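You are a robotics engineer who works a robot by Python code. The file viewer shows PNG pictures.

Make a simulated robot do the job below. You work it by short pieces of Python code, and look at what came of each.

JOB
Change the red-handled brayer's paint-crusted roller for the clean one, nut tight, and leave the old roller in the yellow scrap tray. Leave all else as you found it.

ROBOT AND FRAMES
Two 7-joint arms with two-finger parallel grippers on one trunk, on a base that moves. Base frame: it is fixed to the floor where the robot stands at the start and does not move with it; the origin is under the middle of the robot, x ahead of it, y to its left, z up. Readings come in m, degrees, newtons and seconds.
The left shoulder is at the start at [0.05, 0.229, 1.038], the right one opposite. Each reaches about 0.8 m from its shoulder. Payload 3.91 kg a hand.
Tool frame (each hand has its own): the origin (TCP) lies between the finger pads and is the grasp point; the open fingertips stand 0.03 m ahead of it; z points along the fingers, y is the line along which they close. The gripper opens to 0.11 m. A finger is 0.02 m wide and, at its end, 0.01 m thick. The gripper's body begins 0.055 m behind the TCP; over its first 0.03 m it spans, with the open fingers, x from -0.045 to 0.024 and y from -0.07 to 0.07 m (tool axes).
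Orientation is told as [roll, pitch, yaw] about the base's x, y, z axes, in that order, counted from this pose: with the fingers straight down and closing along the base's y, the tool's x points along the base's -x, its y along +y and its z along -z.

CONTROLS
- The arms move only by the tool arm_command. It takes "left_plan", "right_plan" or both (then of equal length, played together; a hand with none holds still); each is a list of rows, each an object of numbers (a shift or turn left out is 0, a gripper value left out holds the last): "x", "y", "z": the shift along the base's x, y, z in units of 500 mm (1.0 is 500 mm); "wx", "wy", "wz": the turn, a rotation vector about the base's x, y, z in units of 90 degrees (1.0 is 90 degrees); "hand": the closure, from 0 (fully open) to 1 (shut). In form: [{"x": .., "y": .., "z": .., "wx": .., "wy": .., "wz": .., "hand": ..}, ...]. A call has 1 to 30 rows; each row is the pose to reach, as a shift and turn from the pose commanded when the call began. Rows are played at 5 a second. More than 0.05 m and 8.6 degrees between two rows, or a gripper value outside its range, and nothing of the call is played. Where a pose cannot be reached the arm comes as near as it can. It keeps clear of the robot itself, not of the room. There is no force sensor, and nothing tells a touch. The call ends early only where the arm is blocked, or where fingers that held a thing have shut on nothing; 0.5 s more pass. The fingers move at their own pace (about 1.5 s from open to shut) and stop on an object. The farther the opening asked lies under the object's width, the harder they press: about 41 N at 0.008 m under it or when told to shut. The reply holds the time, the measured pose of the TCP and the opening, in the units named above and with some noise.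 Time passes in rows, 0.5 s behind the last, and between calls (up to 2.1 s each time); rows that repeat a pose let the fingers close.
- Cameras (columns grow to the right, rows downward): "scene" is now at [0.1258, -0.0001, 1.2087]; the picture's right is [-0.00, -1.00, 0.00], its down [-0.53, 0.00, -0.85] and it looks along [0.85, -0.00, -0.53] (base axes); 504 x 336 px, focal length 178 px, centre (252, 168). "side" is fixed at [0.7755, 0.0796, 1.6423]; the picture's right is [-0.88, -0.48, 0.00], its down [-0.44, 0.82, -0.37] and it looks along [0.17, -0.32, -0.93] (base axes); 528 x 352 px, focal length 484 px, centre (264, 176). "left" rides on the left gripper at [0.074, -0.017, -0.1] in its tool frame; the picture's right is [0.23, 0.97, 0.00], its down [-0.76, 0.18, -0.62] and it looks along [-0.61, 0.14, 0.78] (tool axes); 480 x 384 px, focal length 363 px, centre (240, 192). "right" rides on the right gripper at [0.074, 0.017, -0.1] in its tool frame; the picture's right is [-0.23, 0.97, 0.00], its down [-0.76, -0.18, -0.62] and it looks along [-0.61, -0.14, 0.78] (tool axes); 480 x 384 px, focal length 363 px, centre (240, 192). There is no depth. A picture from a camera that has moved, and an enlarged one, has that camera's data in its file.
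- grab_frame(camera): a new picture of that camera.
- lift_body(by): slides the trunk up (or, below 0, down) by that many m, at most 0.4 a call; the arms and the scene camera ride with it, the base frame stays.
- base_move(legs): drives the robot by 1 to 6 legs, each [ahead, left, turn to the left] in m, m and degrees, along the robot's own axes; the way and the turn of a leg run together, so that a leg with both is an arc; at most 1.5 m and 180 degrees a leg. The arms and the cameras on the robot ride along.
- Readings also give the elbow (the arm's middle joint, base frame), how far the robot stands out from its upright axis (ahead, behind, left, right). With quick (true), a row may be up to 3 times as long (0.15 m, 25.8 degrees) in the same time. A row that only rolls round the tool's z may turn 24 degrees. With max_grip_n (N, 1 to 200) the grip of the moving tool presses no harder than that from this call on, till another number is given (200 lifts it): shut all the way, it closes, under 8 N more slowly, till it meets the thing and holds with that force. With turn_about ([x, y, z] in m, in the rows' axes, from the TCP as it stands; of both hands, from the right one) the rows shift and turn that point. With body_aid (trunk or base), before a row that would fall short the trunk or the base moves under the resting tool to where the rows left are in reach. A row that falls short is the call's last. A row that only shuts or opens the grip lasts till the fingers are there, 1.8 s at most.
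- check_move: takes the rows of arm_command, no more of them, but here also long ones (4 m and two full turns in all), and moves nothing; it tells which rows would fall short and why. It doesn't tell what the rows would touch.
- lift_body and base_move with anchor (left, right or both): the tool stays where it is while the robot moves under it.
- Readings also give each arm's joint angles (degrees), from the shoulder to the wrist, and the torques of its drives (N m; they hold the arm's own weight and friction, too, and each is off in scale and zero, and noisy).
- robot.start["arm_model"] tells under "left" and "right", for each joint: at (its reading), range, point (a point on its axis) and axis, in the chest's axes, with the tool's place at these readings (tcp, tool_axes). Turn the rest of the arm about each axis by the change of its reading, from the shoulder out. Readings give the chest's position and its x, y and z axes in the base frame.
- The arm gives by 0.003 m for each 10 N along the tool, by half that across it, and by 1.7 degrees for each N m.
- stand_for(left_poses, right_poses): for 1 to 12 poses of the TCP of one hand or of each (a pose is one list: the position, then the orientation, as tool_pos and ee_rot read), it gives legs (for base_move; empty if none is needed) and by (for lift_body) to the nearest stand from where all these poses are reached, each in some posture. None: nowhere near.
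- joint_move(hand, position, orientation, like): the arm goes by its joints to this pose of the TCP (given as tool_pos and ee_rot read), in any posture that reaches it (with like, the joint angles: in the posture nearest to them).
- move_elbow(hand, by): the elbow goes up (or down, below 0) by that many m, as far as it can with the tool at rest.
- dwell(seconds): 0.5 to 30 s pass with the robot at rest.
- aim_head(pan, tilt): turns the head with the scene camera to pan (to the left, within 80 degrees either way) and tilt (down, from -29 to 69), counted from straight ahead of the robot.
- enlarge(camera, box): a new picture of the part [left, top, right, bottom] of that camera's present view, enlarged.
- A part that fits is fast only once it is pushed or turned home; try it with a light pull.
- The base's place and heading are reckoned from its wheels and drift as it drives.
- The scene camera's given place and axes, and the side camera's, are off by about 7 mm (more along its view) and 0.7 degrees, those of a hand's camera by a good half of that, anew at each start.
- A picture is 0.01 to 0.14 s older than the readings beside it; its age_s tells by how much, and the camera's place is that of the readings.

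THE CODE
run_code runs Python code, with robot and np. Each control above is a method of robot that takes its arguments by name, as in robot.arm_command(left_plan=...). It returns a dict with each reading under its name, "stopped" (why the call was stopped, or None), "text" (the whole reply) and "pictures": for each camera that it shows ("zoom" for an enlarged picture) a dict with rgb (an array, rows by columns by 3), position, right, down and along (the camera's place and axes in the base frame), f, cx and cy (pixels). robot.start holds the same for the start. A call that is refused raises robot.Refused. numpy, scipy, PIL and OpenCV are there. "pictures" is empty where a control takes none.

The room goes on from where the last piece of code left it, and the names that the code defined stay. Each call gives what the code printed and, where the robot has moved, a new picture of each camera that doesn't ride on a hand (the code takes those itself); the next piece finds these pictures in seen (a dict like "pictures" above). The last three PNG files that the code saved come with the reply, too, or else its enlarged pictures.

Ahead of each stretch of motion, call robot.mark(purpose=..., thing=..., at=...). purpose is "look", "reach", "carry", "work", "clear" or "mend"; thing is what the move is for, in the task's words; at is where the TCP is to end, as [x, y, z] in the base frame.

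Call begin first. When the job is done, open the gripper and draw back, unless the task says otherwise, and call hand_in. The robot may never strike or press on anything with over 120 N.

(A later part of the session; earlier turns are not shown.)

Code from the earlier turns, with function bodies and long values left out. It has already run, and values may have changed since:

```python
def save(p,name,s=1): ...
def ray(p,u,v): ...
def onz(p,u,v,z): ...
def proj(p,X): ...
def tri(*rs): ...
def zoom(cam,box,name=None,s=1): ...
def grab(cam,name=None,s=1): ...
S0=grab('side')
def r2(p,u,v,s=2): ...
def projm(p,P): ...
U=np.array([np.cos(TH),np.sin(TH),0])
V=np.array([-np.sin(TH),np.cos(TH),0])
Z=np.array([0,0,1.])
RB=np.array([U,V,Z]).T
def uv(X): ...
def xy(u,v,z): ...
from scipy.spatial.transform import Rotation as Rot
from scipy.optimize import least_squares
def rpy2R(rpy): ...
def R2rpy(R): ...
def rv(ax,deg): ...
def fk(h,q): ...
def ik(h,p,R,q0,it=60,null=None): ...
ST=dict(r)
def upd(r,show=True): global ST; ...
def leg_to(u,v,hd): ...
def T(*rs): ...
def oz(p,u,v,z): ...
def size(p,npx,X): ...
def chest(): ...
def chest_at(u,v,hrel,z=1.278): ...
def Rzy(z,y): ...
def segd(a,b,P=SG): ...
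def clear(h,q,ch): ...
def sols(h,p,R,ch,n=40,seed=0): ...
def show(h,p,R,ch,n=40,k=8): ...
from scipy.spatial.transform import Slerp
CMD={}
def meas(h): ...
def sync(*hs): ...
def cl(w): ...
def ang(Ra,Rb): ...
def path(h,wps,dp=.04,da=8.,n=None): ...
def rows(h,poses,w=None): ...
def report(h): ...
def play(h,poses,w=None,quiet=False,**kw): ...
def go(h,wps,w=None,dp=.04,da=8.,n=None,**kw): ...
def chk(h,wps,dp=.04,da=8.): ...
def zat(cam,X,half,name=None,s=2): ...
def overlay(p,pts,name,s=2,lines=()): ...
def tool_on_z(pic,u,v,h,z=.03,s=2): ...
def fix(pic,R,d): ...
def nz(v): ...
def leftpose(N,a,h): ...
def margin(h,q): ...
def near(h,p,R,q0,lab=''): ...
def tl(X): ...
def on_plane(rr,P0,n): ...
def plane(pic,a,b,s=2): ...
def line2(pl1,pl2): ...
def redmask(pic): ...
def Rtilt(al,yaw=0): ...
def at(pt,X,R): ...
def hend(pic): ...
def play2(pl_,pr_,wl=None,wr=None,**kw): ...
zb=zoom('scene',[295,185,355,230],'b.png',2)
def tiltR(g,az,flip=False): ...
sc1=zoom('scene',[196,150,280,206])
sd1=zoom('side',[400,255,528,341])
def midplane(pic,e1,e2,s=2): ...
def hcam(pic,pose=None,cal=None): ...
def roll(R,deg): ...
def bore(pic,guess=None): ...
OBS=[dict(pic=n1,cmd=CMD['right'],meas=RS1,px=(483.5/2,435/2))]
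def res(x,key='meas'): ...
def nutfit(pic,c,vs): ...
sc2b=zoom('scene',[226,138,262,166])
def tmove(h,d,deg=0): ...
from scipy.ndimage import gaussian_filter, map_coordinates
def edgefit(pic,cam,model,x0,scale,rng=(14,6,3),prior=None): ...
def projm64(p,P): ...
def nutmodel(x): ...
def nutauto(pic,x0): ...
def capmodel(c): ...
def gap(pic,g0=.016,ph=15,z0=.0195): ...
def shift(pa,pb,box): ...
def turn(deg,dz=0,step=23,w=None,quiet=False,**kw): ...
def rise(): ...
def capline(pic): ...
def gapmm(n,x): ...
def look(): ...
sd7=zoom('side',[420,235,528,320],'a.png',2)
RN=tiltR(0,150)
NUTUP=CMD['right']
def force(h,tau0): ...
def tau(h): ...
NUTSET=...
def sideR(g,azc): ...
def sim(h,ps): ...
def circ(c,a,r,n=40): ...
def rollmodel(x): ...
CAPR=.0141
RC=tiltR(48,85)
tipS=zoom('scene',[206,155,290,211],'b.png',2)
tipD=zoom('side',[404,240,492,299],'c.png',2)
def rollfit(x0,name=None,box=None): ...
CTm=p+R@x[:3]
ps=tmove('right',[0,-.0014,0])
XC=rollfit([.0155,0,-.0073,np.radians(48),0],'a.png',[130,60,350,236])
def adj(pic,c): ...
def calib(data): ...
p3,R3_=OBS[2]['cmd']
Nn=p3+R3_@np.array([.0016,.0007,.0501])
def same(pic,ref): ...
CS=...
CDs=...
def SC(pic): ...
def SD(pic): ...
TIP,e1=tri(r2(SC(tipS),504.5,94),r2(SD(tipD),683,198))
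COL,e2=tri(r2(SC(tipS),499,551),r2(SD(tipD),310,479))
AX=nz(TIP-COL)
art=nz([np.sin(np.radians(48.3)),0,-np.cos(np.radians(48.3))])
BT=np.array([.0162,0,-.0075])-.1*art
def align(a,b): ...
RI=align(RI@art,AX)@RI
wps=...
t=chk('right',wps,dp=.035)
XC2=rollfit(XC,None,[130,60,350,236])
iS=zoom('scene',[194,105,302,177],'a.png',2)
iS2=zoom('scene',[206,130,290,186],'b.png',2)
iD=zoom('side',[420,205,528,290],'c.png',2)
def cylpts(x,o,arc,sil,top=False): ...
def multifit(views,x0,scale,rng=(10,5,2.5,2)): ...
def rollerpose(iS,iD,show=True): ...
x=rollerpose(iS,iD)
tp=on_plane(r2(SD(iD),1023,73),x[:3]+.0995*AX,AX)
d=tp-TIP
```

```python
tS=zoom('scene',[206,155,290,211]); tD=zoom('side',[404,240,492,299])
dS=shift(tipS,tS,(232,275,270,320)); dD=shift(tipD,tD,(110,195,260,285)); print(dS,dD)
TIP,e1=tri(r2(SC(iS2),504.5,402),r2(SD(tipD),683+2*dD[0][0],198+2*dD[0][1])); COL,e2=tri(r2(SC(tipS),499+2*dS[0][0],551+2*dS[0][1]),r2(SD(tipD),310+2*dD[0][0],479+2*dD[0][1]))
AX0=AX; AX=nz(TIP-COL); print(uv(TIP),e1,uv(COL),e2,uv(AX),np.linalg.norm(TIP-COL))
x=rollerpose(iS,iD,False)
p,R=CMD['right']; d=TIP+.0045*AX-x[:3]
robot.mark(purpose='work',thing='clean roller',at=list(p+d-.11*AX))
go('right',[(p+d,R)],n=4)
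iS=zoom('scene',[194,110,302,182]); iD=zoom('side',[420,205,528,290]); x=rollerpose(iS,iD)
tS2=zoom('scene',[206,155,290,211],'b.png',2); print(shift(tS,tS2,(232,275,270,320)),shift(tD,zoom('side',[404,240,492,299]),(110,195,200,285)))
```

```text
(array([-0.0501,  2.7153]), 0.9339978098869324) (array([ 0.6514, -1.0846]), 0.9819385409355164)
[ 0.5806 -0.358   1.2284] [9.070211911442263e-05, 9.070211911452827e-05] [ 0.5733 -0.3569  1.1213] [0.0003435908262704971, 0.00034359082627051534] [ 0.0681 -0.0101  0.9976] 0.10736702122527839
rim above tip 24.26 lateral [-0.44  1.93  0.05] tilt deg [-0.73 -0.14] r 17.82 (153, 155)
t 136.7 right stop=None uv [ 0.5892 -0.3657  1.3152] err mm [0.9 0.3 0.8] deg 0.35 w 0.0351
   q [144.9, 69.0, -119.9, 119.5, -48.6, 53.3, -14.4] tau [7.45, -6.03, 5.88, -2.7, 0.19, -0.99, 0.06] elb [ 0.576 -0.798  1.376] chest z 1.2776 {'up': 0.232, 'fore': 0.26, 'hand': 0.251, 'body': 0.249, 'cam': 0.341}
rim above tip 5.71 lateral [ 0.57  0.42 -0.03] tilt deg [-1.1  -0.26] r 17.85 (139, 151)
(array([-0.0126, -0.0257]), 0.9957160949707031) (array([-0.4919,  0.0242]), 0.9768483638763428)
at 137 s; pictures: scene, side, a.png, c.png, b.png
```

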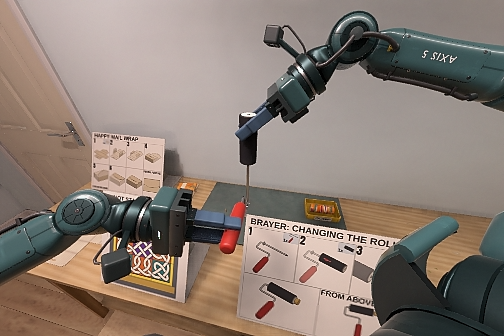

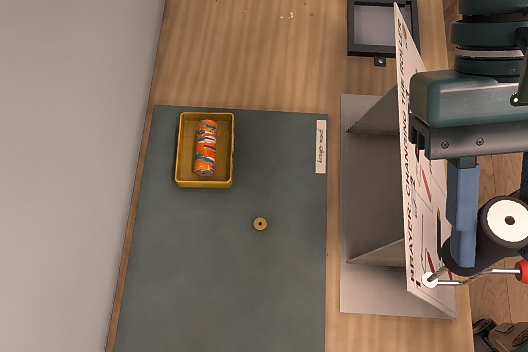

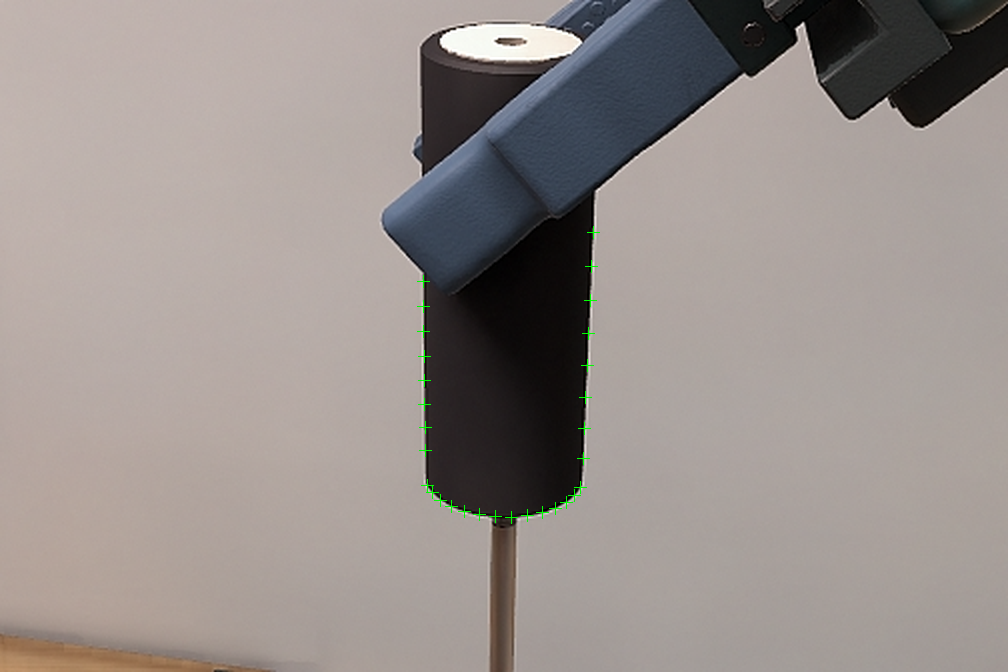

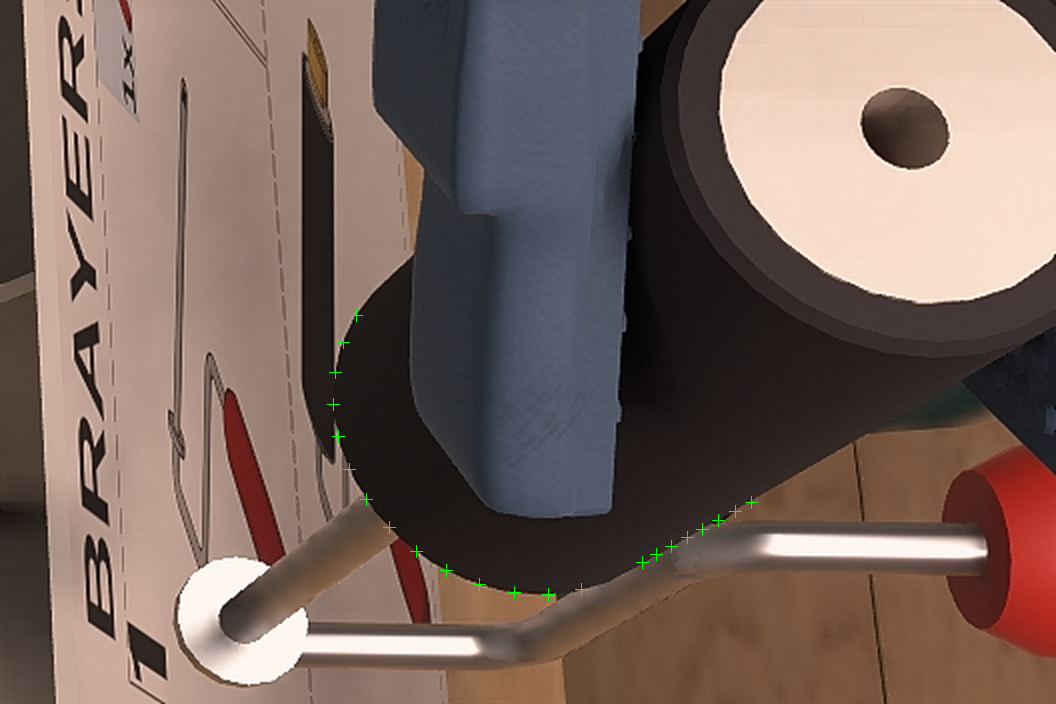

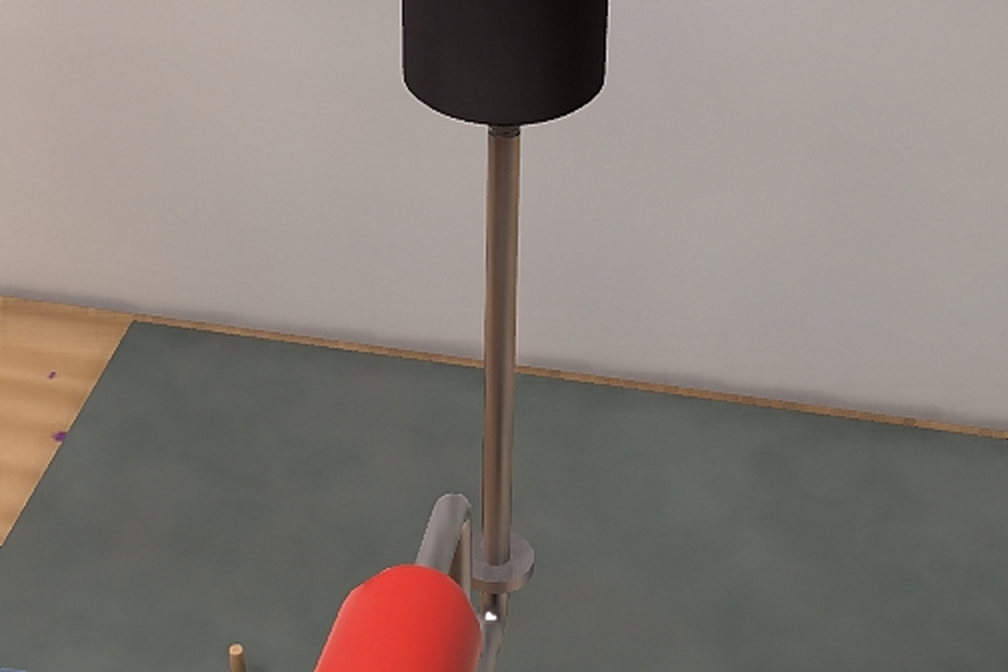

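```python
tp,e=tri(r2(SD(iD),905,128.5),r2(SC(iS),510.5,41.5)); d=tp-TIP; print('top lateral',uv(d-AX*(d@AX))*1e3,e,(tp-x[:3])@AX)
d=x[:3]-TIP; lat=d-AX*(d@AX); p,R=CMD['right']; P0=p-.8*lat; H0=d@AX
def framemove(name=None):
    a=shift(tS,zoom('scene',[206,155,290,211],name,2),(185,255,240,325)); b=shift(tD,zoom('side',[404,240,492,299]),(330,215,470,280)); print('frame px scene',a,'side',b,'handle',hend(grab('left'))); return a[0]
t0=tau('right'); DEPTH=0
for dd,n in((.009,4),(.02,4)):
    go('right',[(P0-dd*AX,R)],n=n); DEPTH=dd; print(force('right',t0)); s=framemove('b.png')
    if np.linalg.norm(s)>2.5: break
XC3=rollfit(XC2,None,[130,60,350,236]); zoom('side',[420,205,528,290],'c.png',2);
```

```text
top lateral [ 0.3793  0.3617 -0.0222] [0.00016331927102545337, 0.0001633192710255177] 0.09831075885671385
t 137.7 right stop=None uv [ 0.587  -0.3662  1.3065] err mm [-0.1 -0.5  1. ] deg 0.35 w 0.0351
   q [144.1, 69.7, -120.3, 120.6, -49.7, 52.3, -14.4] tau [7.74, -4.98, 5.72, -3.21, 0.15, -0.88, 0.06] elb [ 0.575 -0.798  1.376] chest z 1.2776 {'up': 0.23, 'fore': 0.257, 'hand': 0.242, 'body': 0.24, 'cam': 0.332}
[-2.0273  1.9456 -0.9598]
frame px scene (array([-0.0271, -0.007 ]), 0.9982327818870544) side (array([ 5.942 , 64.2156]), 0.5035130977630615) handle (np.float64(58.32), np.float64(270.72))
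t 138.8 right stop=None uv [ 0.5871 -0.366   1.2959] err mm [ 0.7 -0.1  1.4] deg 0.35 w 0.0351
   q [143.1, 70.3, -120.9, 121.8, -51.0, 51.1, -14.4] tau [7.21, -4.77, 5.49, -3.05, 0.16, -0.94, 0.07] elb [ 0.577 -0.802  1.368] chest z 1.2776 {'up': 0.228, 'fore': 0.253, 'hand': 0.231, 'body': 0.229, 'cam': 0.321}
[-1.7039  1.1322 -0.1671]
frame px scene (array([-0.0084, -0.0267]), 0.9956417083740234) side (array([ 6.0862, 65.7198]), 0.5036275386810303) handle (np.float64(58.76), np.float64(270.2))
roller top in tool [15.94 -0.13 -6.87] angles [48.22 -0.36] (75, 132)
at 139 s; pictures: scene, side, b.png, c.png
```

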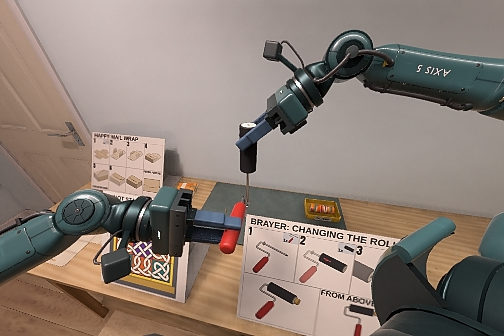

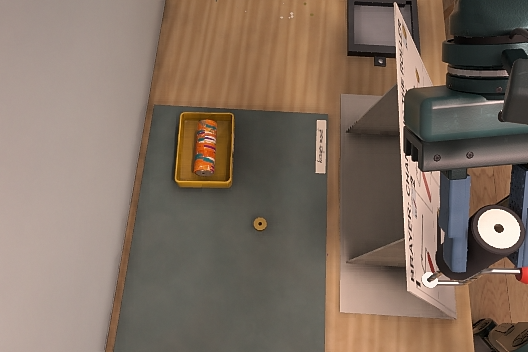

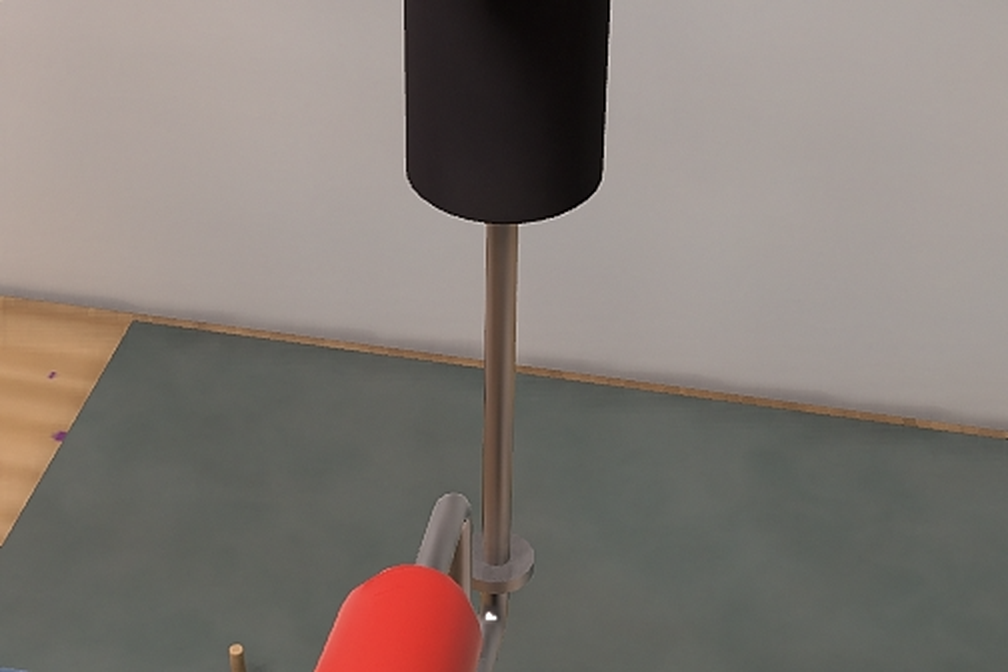

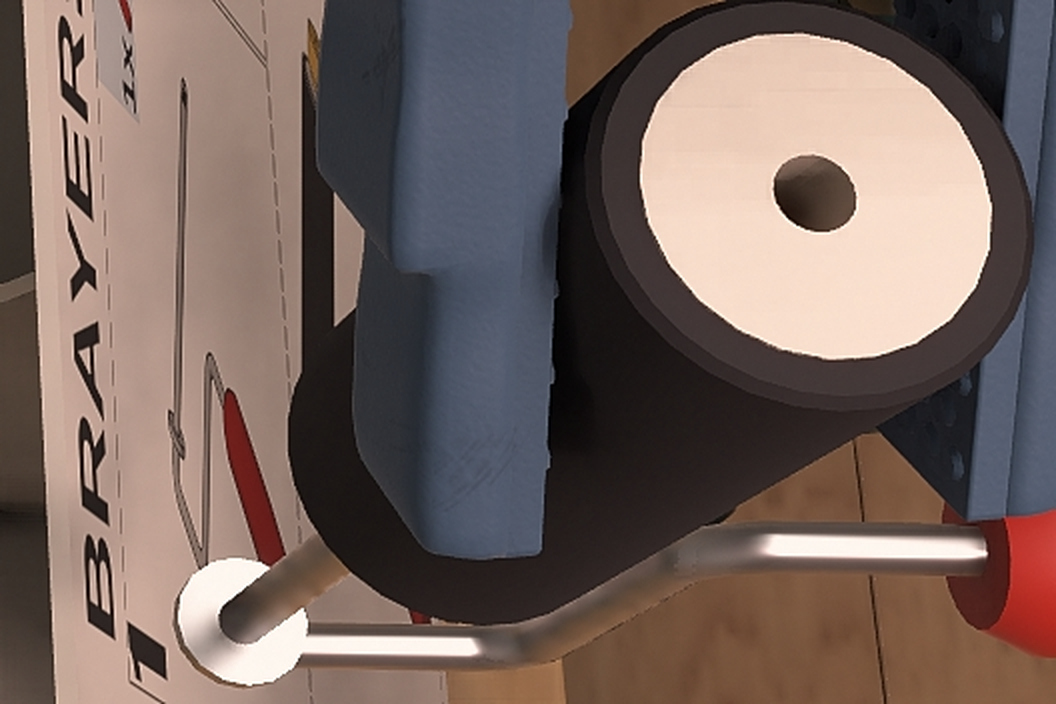

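```python
def framemove(name=None):
    a=shift(tS,zoom('scene',[206,155,290,211],name,2),(160,280,205,330)); print('frame px scene',a,'handle',hend(grab('left'))); return a[0]
for dd,n in((.06,7),(.111,9)):
    go('right',[(P0-dd*AX,R)],n=n); DEPTH=dd; print(force('right',t0)); s=framemove('b.png')
    if np.linalg.norm(s)>4: break
XC3=rollfit(XC2,'a.png',[130,60,350,236]); zoom('side',[420,205,528,290],'c.png',2);
```

```text
t 140.7 right stop=None uv [ 0.5853 -0.3666  1.2547] err mm [ 2.  -0.6  0.1] deg 0.38 w 0.0351
   q [139.1, 72.8, -123.1, 125.9, -56.4, 46.4, -14.3] tau [7.48, -6.14, 5.61, -2.28, 0.42, -0.69, 0.01] elb [ 0.577 -0.807  1.35 ] chest z 1.2776 {'up': 0.218, 'fore': 0.237, 'hand': 0.191, 'body': 0.188, 'cam': 0.281}
[0.3956 1.8897 0.0628]
frame px scene (array([1.0036, 2.8606]), 0.99261474609375) handle (np.float64(58.82), np.float64(270.23))
t 142.8 right stop=None uv [ 0.5815 -0.3638  1.2051] err mm [0.7 1.3 1.4] deg 0.18 w 0.0351
   q [129.9, 74.7, -122.7, 128.9, -63.9, 40.9, -14.4] tau [7.57, -4.29, 5.72, -2.37, 0.02, -0.67, 0.02] elb [ 0.584 -0.805  1.332] chest z 1.2777 {'up': 0.203, 'fore': 0.214, 'hand': 0.141, 'body': 0.138, 'cam': 0.231}
[-2.658   4.4304 -1.5132]
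frame px scene (array([0.9026, 1.5729]), 0.9880272150039673) handle (np.float64(58.77), np.float64(270.35))
roller top in tool [15.88 -0.16 -6.8 ] angles [48.23 -0.39] (68, 132)
at 143 s; pictures: scene, side, b.png, a.png, c.png
```

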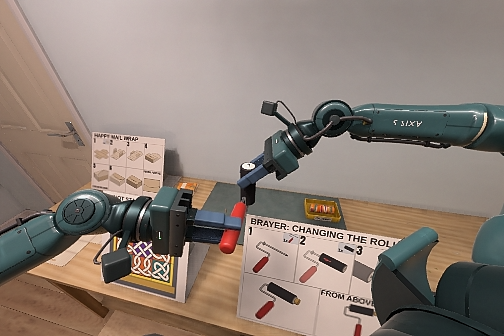

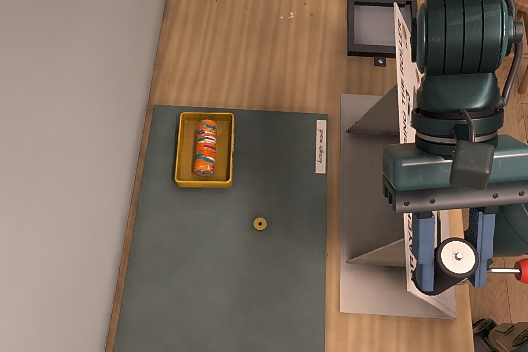

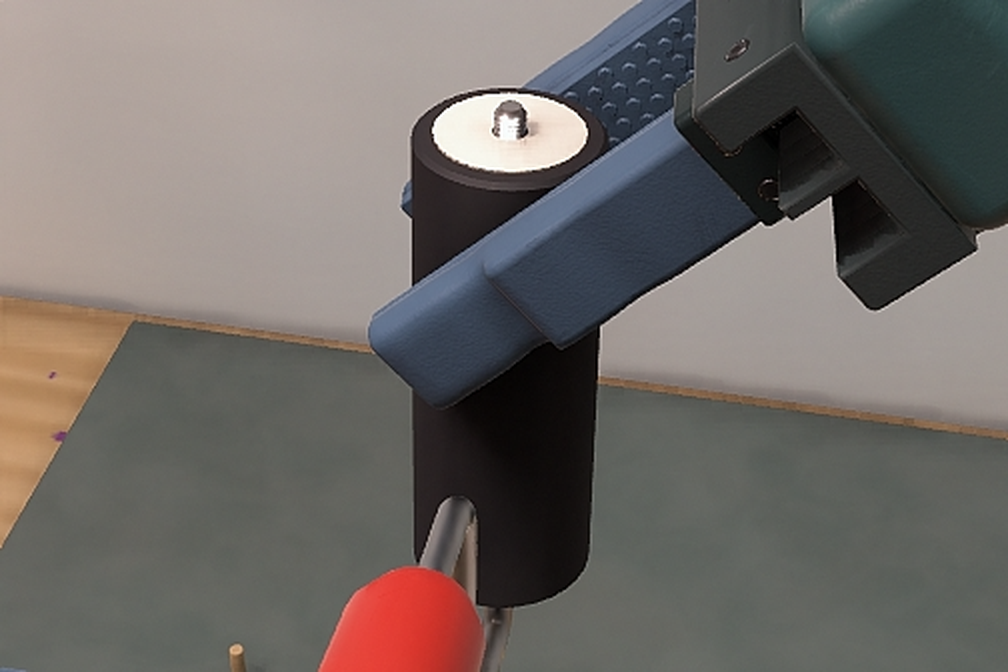

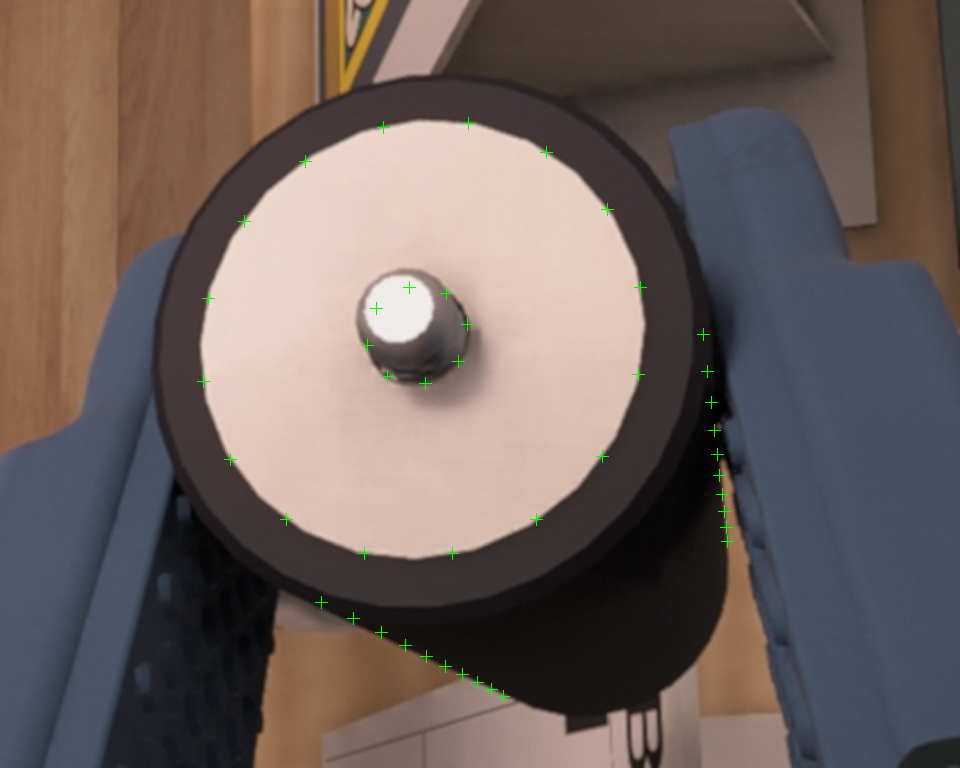

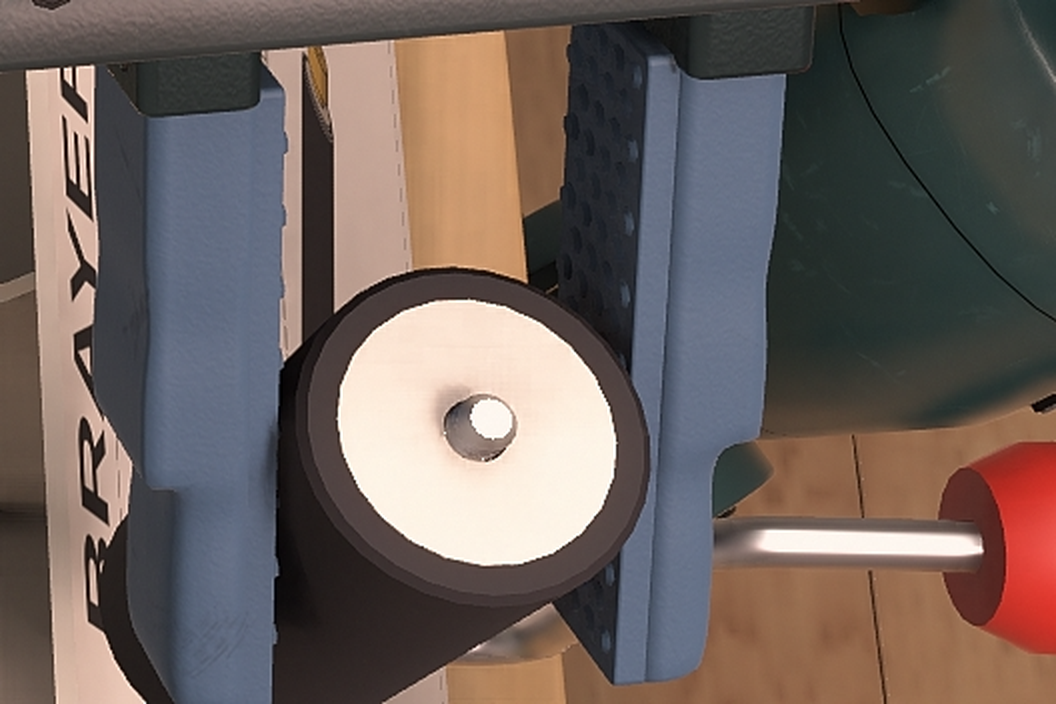

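```python
ps=(P0-.1132*AX,R)
play('right',[ps,ps,ps],w=[None,None,.05],quiet=True); framemove()
robot.mark(purpose='reach',thing='nut',at=list(NUTSET[0]))
wps=[(ps[0]-.07*R[:,2],R),(xy(.71,-.47,1.20),Slerp([0,1],Rot.from_matrix([R,RN]))(.55).as_matrix()),(xy(.765,-.49,1.04),RN),(NUTSET[0]+.03*Z,RN)]
sim('right',path('right',wps)); t=chk('right',wps)
if 'every row' in t:
    ps=path('right',wps); play('right',ps,w=[.05 if i<6 else .04 for i in range(len(ps))])
nn=zoom('right',[180,55,300,151],'a.png',2); x,q=nutauto(nn,[0,0,.048,15]); print(x[:3]*1e3,x[3],q)
tS3=zoom('scene',[206,155,290,211],'b.png',2); tD3=zoom('side',[404,232,500,296],'c.png',2)
```

```text
frame px scene (array([0.9328, 2.7958]), 0.9918798208236694) handle (np.float64(58.22), np.float64(270.9))
0 [ 0.582 -0.384  1.222] [ 133.   79. -121.  129.  -61.   46.  -16.] 0.0 0.155 0.13
3 [ 0.601 -0.429  1.246] [ 137.   84. -118.  125.  -55.   62.  -26.] 0.0 0.183 0.153
6 [ 0.671 -0.458  1.223] [ 134.   77. -120.  108.  -55.   76.  -51.] 0.0 0.181 0.152
9 [ 0.735 -0.479  1.161] [ 126.   68. -124.   96.  -64.   81.  -75.] 0.0 0.171 0.162
12 [ 0.765 -0.49   1.036] [ 113.   60. -131.   93.  -79.   69.  -86.] 0.0 0.11 0.189
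15 [ 0.765 -0.49   0.943] [ 100.   56. -133.   87.  -81.   56.  -86.] 0.0 0.091 0.187
18 [ 0.765 -0.49   0.87 ] [  89.   50. -133.   79.  -80.   47.  -88.] 0.0 0.102 0.169
19 rows: every row is in reach
t 148.1 right stop=None uv [ 0.7664 -0.4903  0.8707] err mm [1.4 0.4 0.2] deg 0.24 w 0.0399
   q [83.2, 53.3, -122.3, 78.4, -86.0, 52.5, -87.7] tau [12.67, 1.74, 4.91, -0.46, -0.04, -0.06, 0.19] elb [ 0.637 -0.692  1.243] chest z 1.2772 {'up': 0.127, 'fore': 0.101, 'hand': 0.142, 'body': 0.164, 'cam': 0.103}
[ 0.9628  0.3703 47.7968] 14.749945012526158 (71, 96)
at 148 s; pictures: scene, side, a.png, b.png, c.png
```

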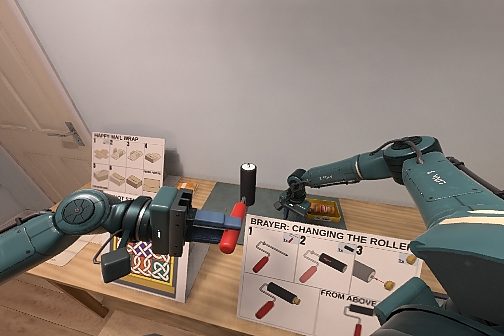

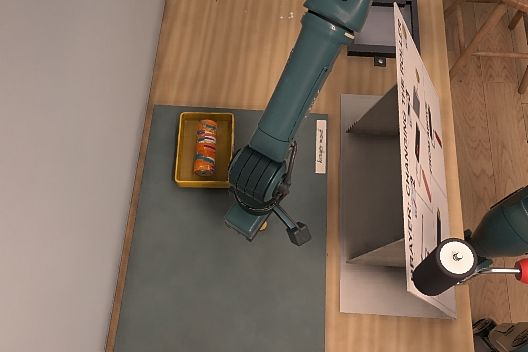

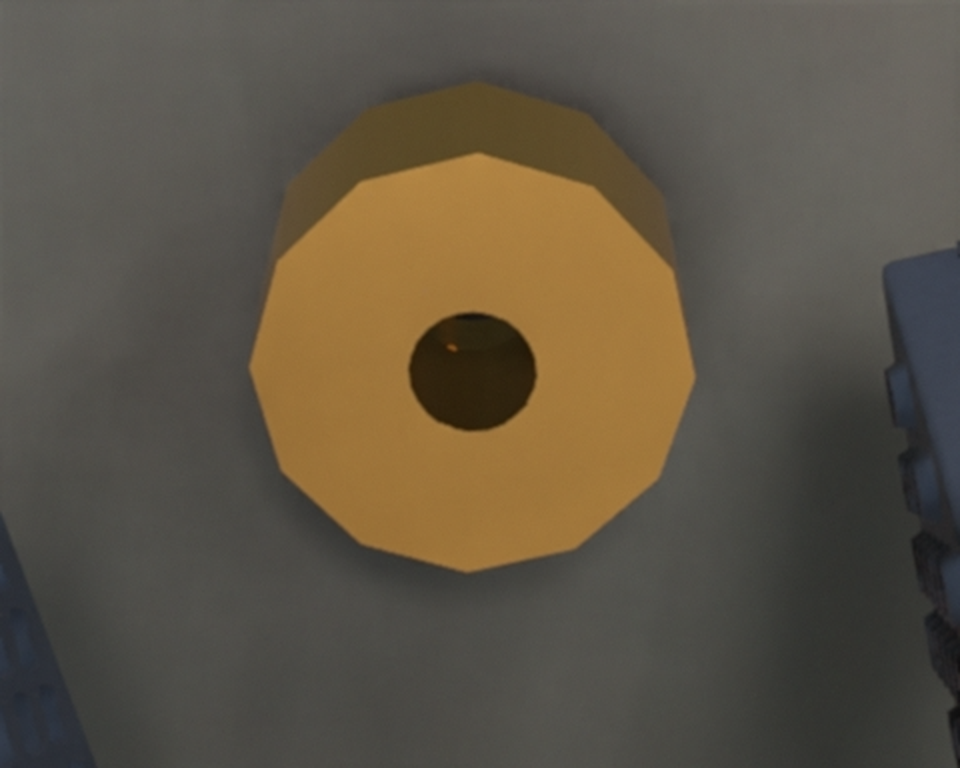

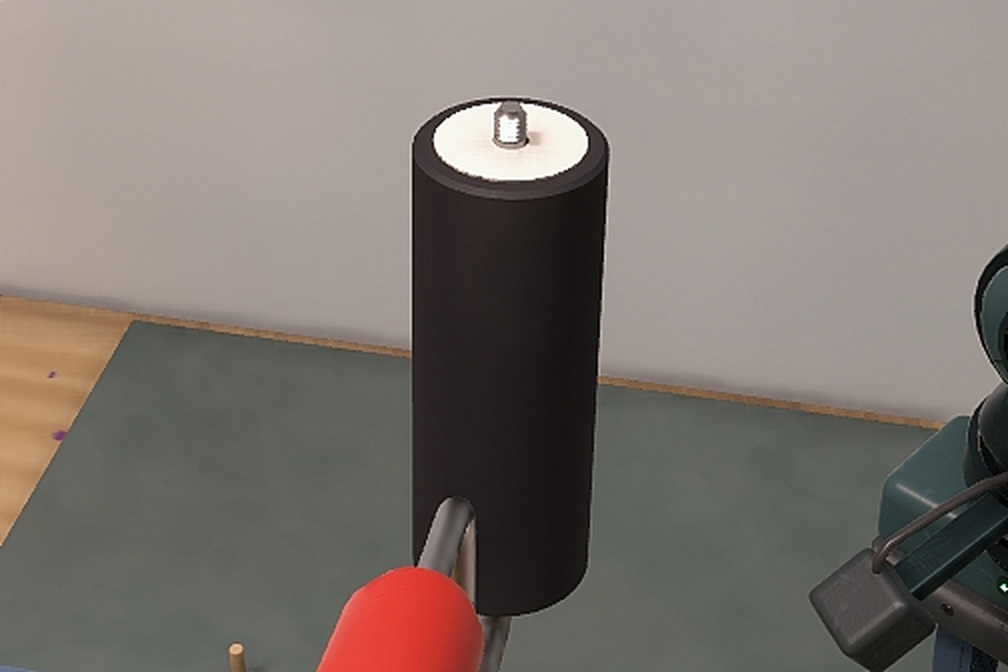

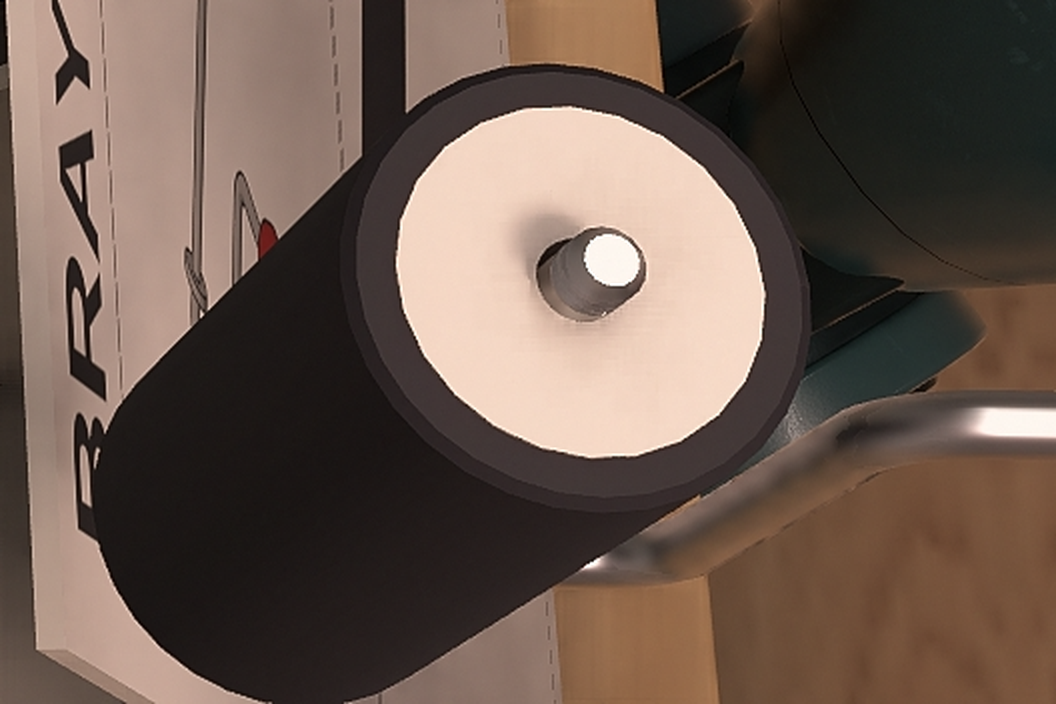

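```python
go('right',[tmove('right',[.0008,.0003,.029])],w=.034,n=4)
nn=zoom('right',[180,85,300,181]); x,q=nutauto(nn,[0,0,.0188,15]); print(x[:3]*1e3,x[3],q)
ps=tmove('right',[x[0]*.8,x[1]*.8,0]) if np.hypot(x[0],x[1])>.0005 else CMD['right']
play('right',[ps,ps],w=[None,0])
nn=zoom('right',[180,85,300,181],'a.png',2); XN,q=nutauto(nn,[0,0,.0188,15]); print(XN[:3]*1e3,XN[3],q)
TIP,e1=tri(r2(SC(tS3),511,105.5),r2(SD(tD3),612,260)); print(uv(TIP),e1)
cs,cd=SC(tS3),SD(tD3)
ms=lambda x:cylpts(x,cs['position'],(0,75),[(-1,.01,.095),(1,.003,.095)]); md=lambda x:cylpts(x,cd['position'],(-70,40),[(1,.003,.05),(-1,.003,.09)])
x,q=multifit([(cs,ms),(cd,md)],[*(TIP-.1064*AX),0,0,.0178],[1e-3]*3+[.01,.01,1e-3]); print(uv(x[:3]),np.degrees(x[3:5]),x[5],q)
tp,e=tri(r2(cs,511,141),r2(cd,580,281)); print(uv(tp),e,uv(nz(tp-x[:3])),uv(nz(TIP-x[:3])),(TIP-tp)@AX)
```

```text
t 149.1 right stop=None uv [ 0.7652 -0.4903  0.8413] err mm [ 1.1 -0.5 -0.2] deg 0.32 w 0.0342
   q [79.0, 50.8, -121.9, 74.6, -85.7, 49.5, -88.4] tau [12.98, 1.48, 4.58, -0.62, -0.08, -0.09, 0.09] elb [ 0.638 -0.679  1.228] chest z 1.2772 {'up': 0.113, 'fore': 0.089, 'hand': 0.143, 'body': 0.155, 'cam': 0.093}
[-1.5056  0.6296 19.2063] 14.877006221636183 (72, 96)
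t 149.8 right stop=None uv [ 0.7665 -0.4885  0.8405] err mm [ 0.2  1.2 -1. ] deg 0.32 w 0.0215
   q [78.8, 50.6, -121.7, 73.9, -85.4, 49.5, -88.9] tau [13.06, 2.18, 4.38, -0.7, -0.06, -0.01, 0.09] elb [ 0.639 -0.678  1.224] chest z 1.2772 {'up': 0.112, 'fore': 0.089, 'hand': 0.145, 'body': 0.157, 'cam': 0.096}
[ 0.0584 -0.085  18.2542] 15.358355176437792 (59, 96)
[ 0.5814 -0.3589  1.2273] [1.9079582575926842e-05, 1.9079582575979253e-05]
[ 0.5732 -0.3576  1.1219] [ 0.8097 -0.1576] 0.017965035620982943 (171, 178)
[ 0.5811 -0.3589  1.2198] [9.441062370582852e-06, 9.441062370332065e-06] [ 0.08   -0.0135  0.9967] [ 0.0771 -0.0127  0.9969] 0.007531259199069694
at 150 s; pictures: scene, side, a.png
```

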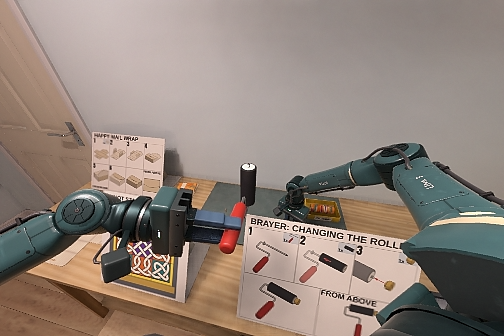

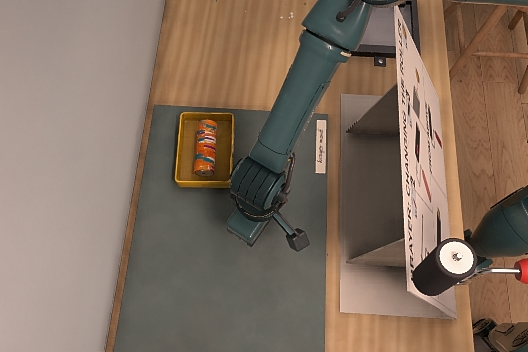

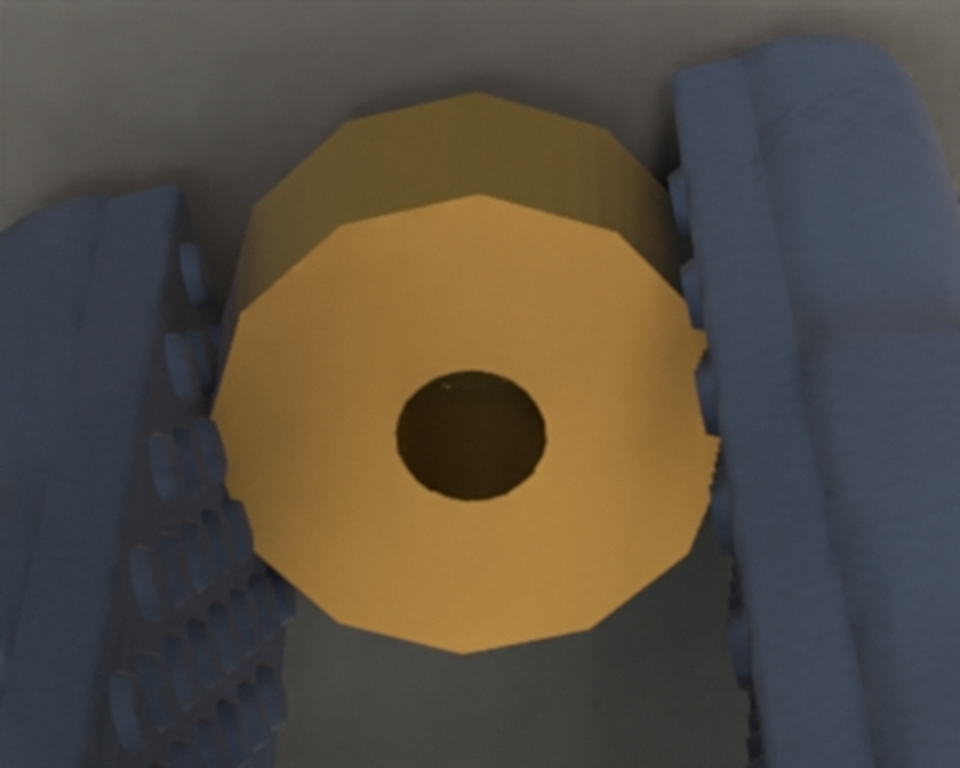

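```python
AX=RB@nz([.076,-.013,.997]); HB=np.array([0,0,.0333])
RS=tiltR(0,243); RS=align(Z,AX)@RS
wps=[(xy(.765,-.49,.95),RN),(xy(.745,-.475,1.16),Slerp([0,1],Rot.from_matrix([RN,RS]))(.45).as_matrix()),(xy(.665,-.42,1.285),Slerp([0,1],Rot.from_matrix([RN,RS]))(.85).as_matrix()),at(HB,TIP+.032*AX,RS)]
robot.mark(purpose='carry',thing='nut',at=list(at(HB,TIP,RS)[0]))
t=chk('right',wps,dp=.038)
if 'every row' in t: go('right',wps,dp=.038)
nA=zoom('right',[165,25,315,165],'a.png',2); nn=zoom('right',[180,85,300,181]); XN,q=nutauto(nn,XN); print(XN[:3]*1e3,XN[3],q)
sA=zoom('scene',[212,128,284,176],'b.png',2); dA=zoom('side',[404,210,528,296],'c.png',2)
print([l for l in ST['text'].split('\n') if 'allow' in l])
```

```text
19 rows: every row is in reach
t 154.1 right stop=None uv [ 0.5864 -0.3606  1.2925] err mm [ 0.4 -0.7  0.1] deg 0.09 w 0.0209
   q [125.5, 42.5, -98.1, 100.1, -57.0, 99.9, -146.1] tau [11.23, -2.53, 6.01, -2.34, 0.18, 0.03, 0.08] elb [ 0.616 -0.654  1.417] chest z 1.2774 {'up': 0.242, 'fore': 0.3, 'hand': 0.257, 'body': 0.262, 'cam': 0.302}
[-0.0348 -0.0979 18.3357] 15.173042214139876 (69, 96)
["right joints allow a turn about the tool's z of: [340.0, -30.0]"]
at 154 s; pictures: scene, side, a.png, b.png, c.png
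```

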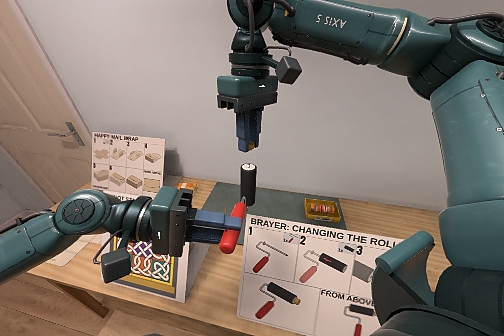

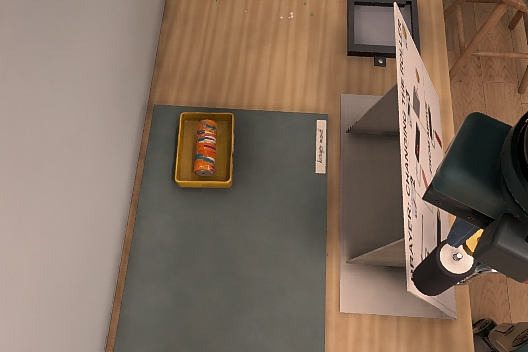

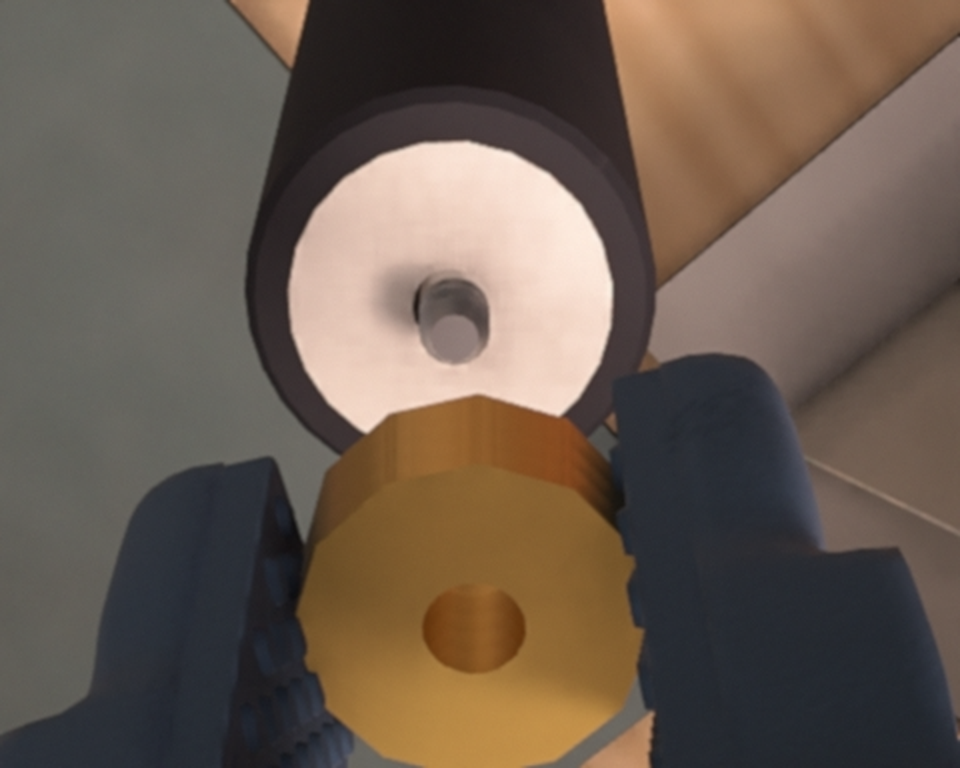

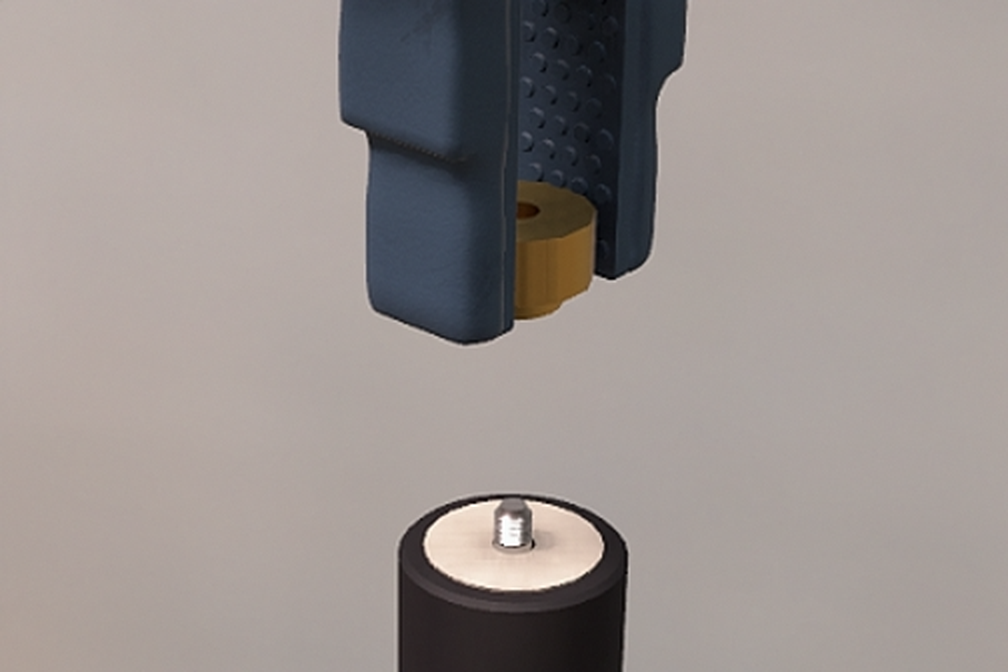

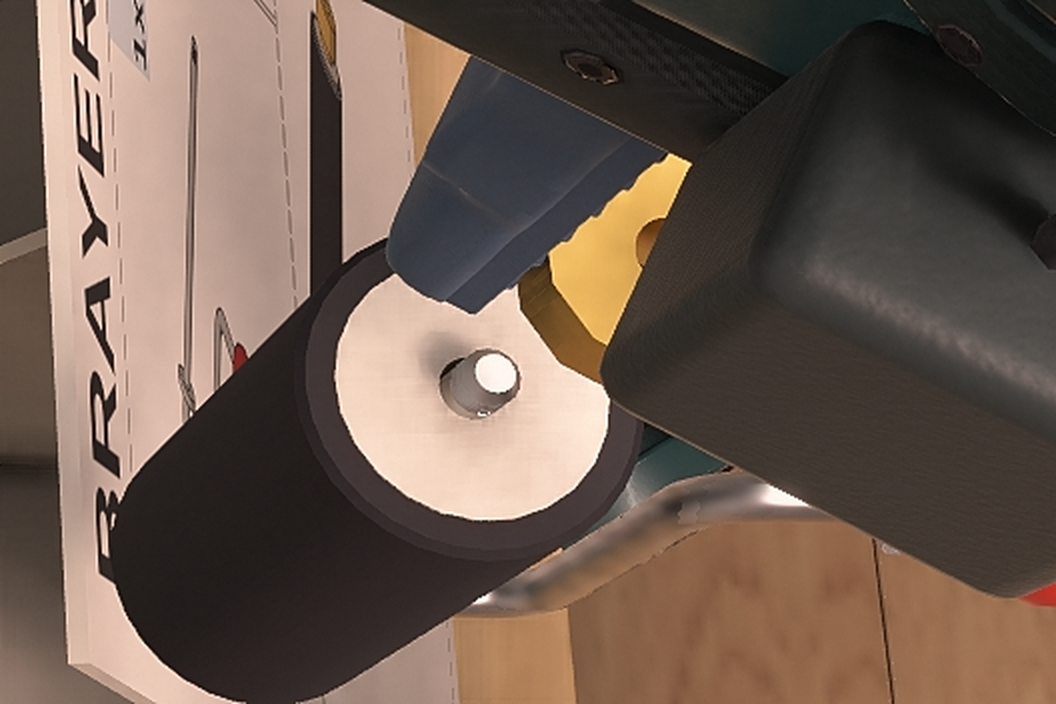

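```python
def capm(arc):
    def m(x):
        t=np.radians(np.linspace(*arc,60)); return x[:3]+CAPR*np.stack([np.cos(t),np.sin(t),0*t],1),np.stack([-np.sin(t),np.cos(t),0*t],1)
    return m
p,R=CMD['right']
xc,q=edgefit(nA,hcam(nA),capm((-115,140)),[0,-.001,.073],[1e-3]*3); print('cap',xc*1e3,q)
for z in(xc[2]-.0075,.0653): print('tip',onz(hcam(nA),455/2,337/2,z)*1e3)
TIP2,e=tri(r2(SC(sA),513.5,504),r2(SD(dA),495.5,373)); print(R.T@(TIP2-p)*1e3,e)
NT,e=tri(r2(SC(sA),518,209),r2(SD(dA),671,250)); print('nut by fixed',R.T@(NT-p)*1e3,e,'tip-nut',R.T@(TIP2-NT)*1e3)
overlay(SC(sA),[p+R@q_ for q_ in nutmodel(XN)[0][::4]],'b.png');overlay(SD(dA),[p+R@q_ for q_ in nutmodel(XN)[0][::3]],'c.png')
```

```text
cap [-0.4197 -1.9754 75.2289] (60, 60)
tip [-0.1616 -1.5087 67.7289]
tip [ 0.7906 -1.2698 65.3   ]
[ 0.2043 -0.0369 65.759 ] [1.6149858510685354e-05, 1.614985851077755e-05]
nut by fixed [ 0.9134  1.3717 16.3699] [2.089981398769952e-05, 2.0899813987819267e-05] tip-nut [-0.709  -1.4086 49.3891]
at 154 s; pictures: b.png, c.png
```

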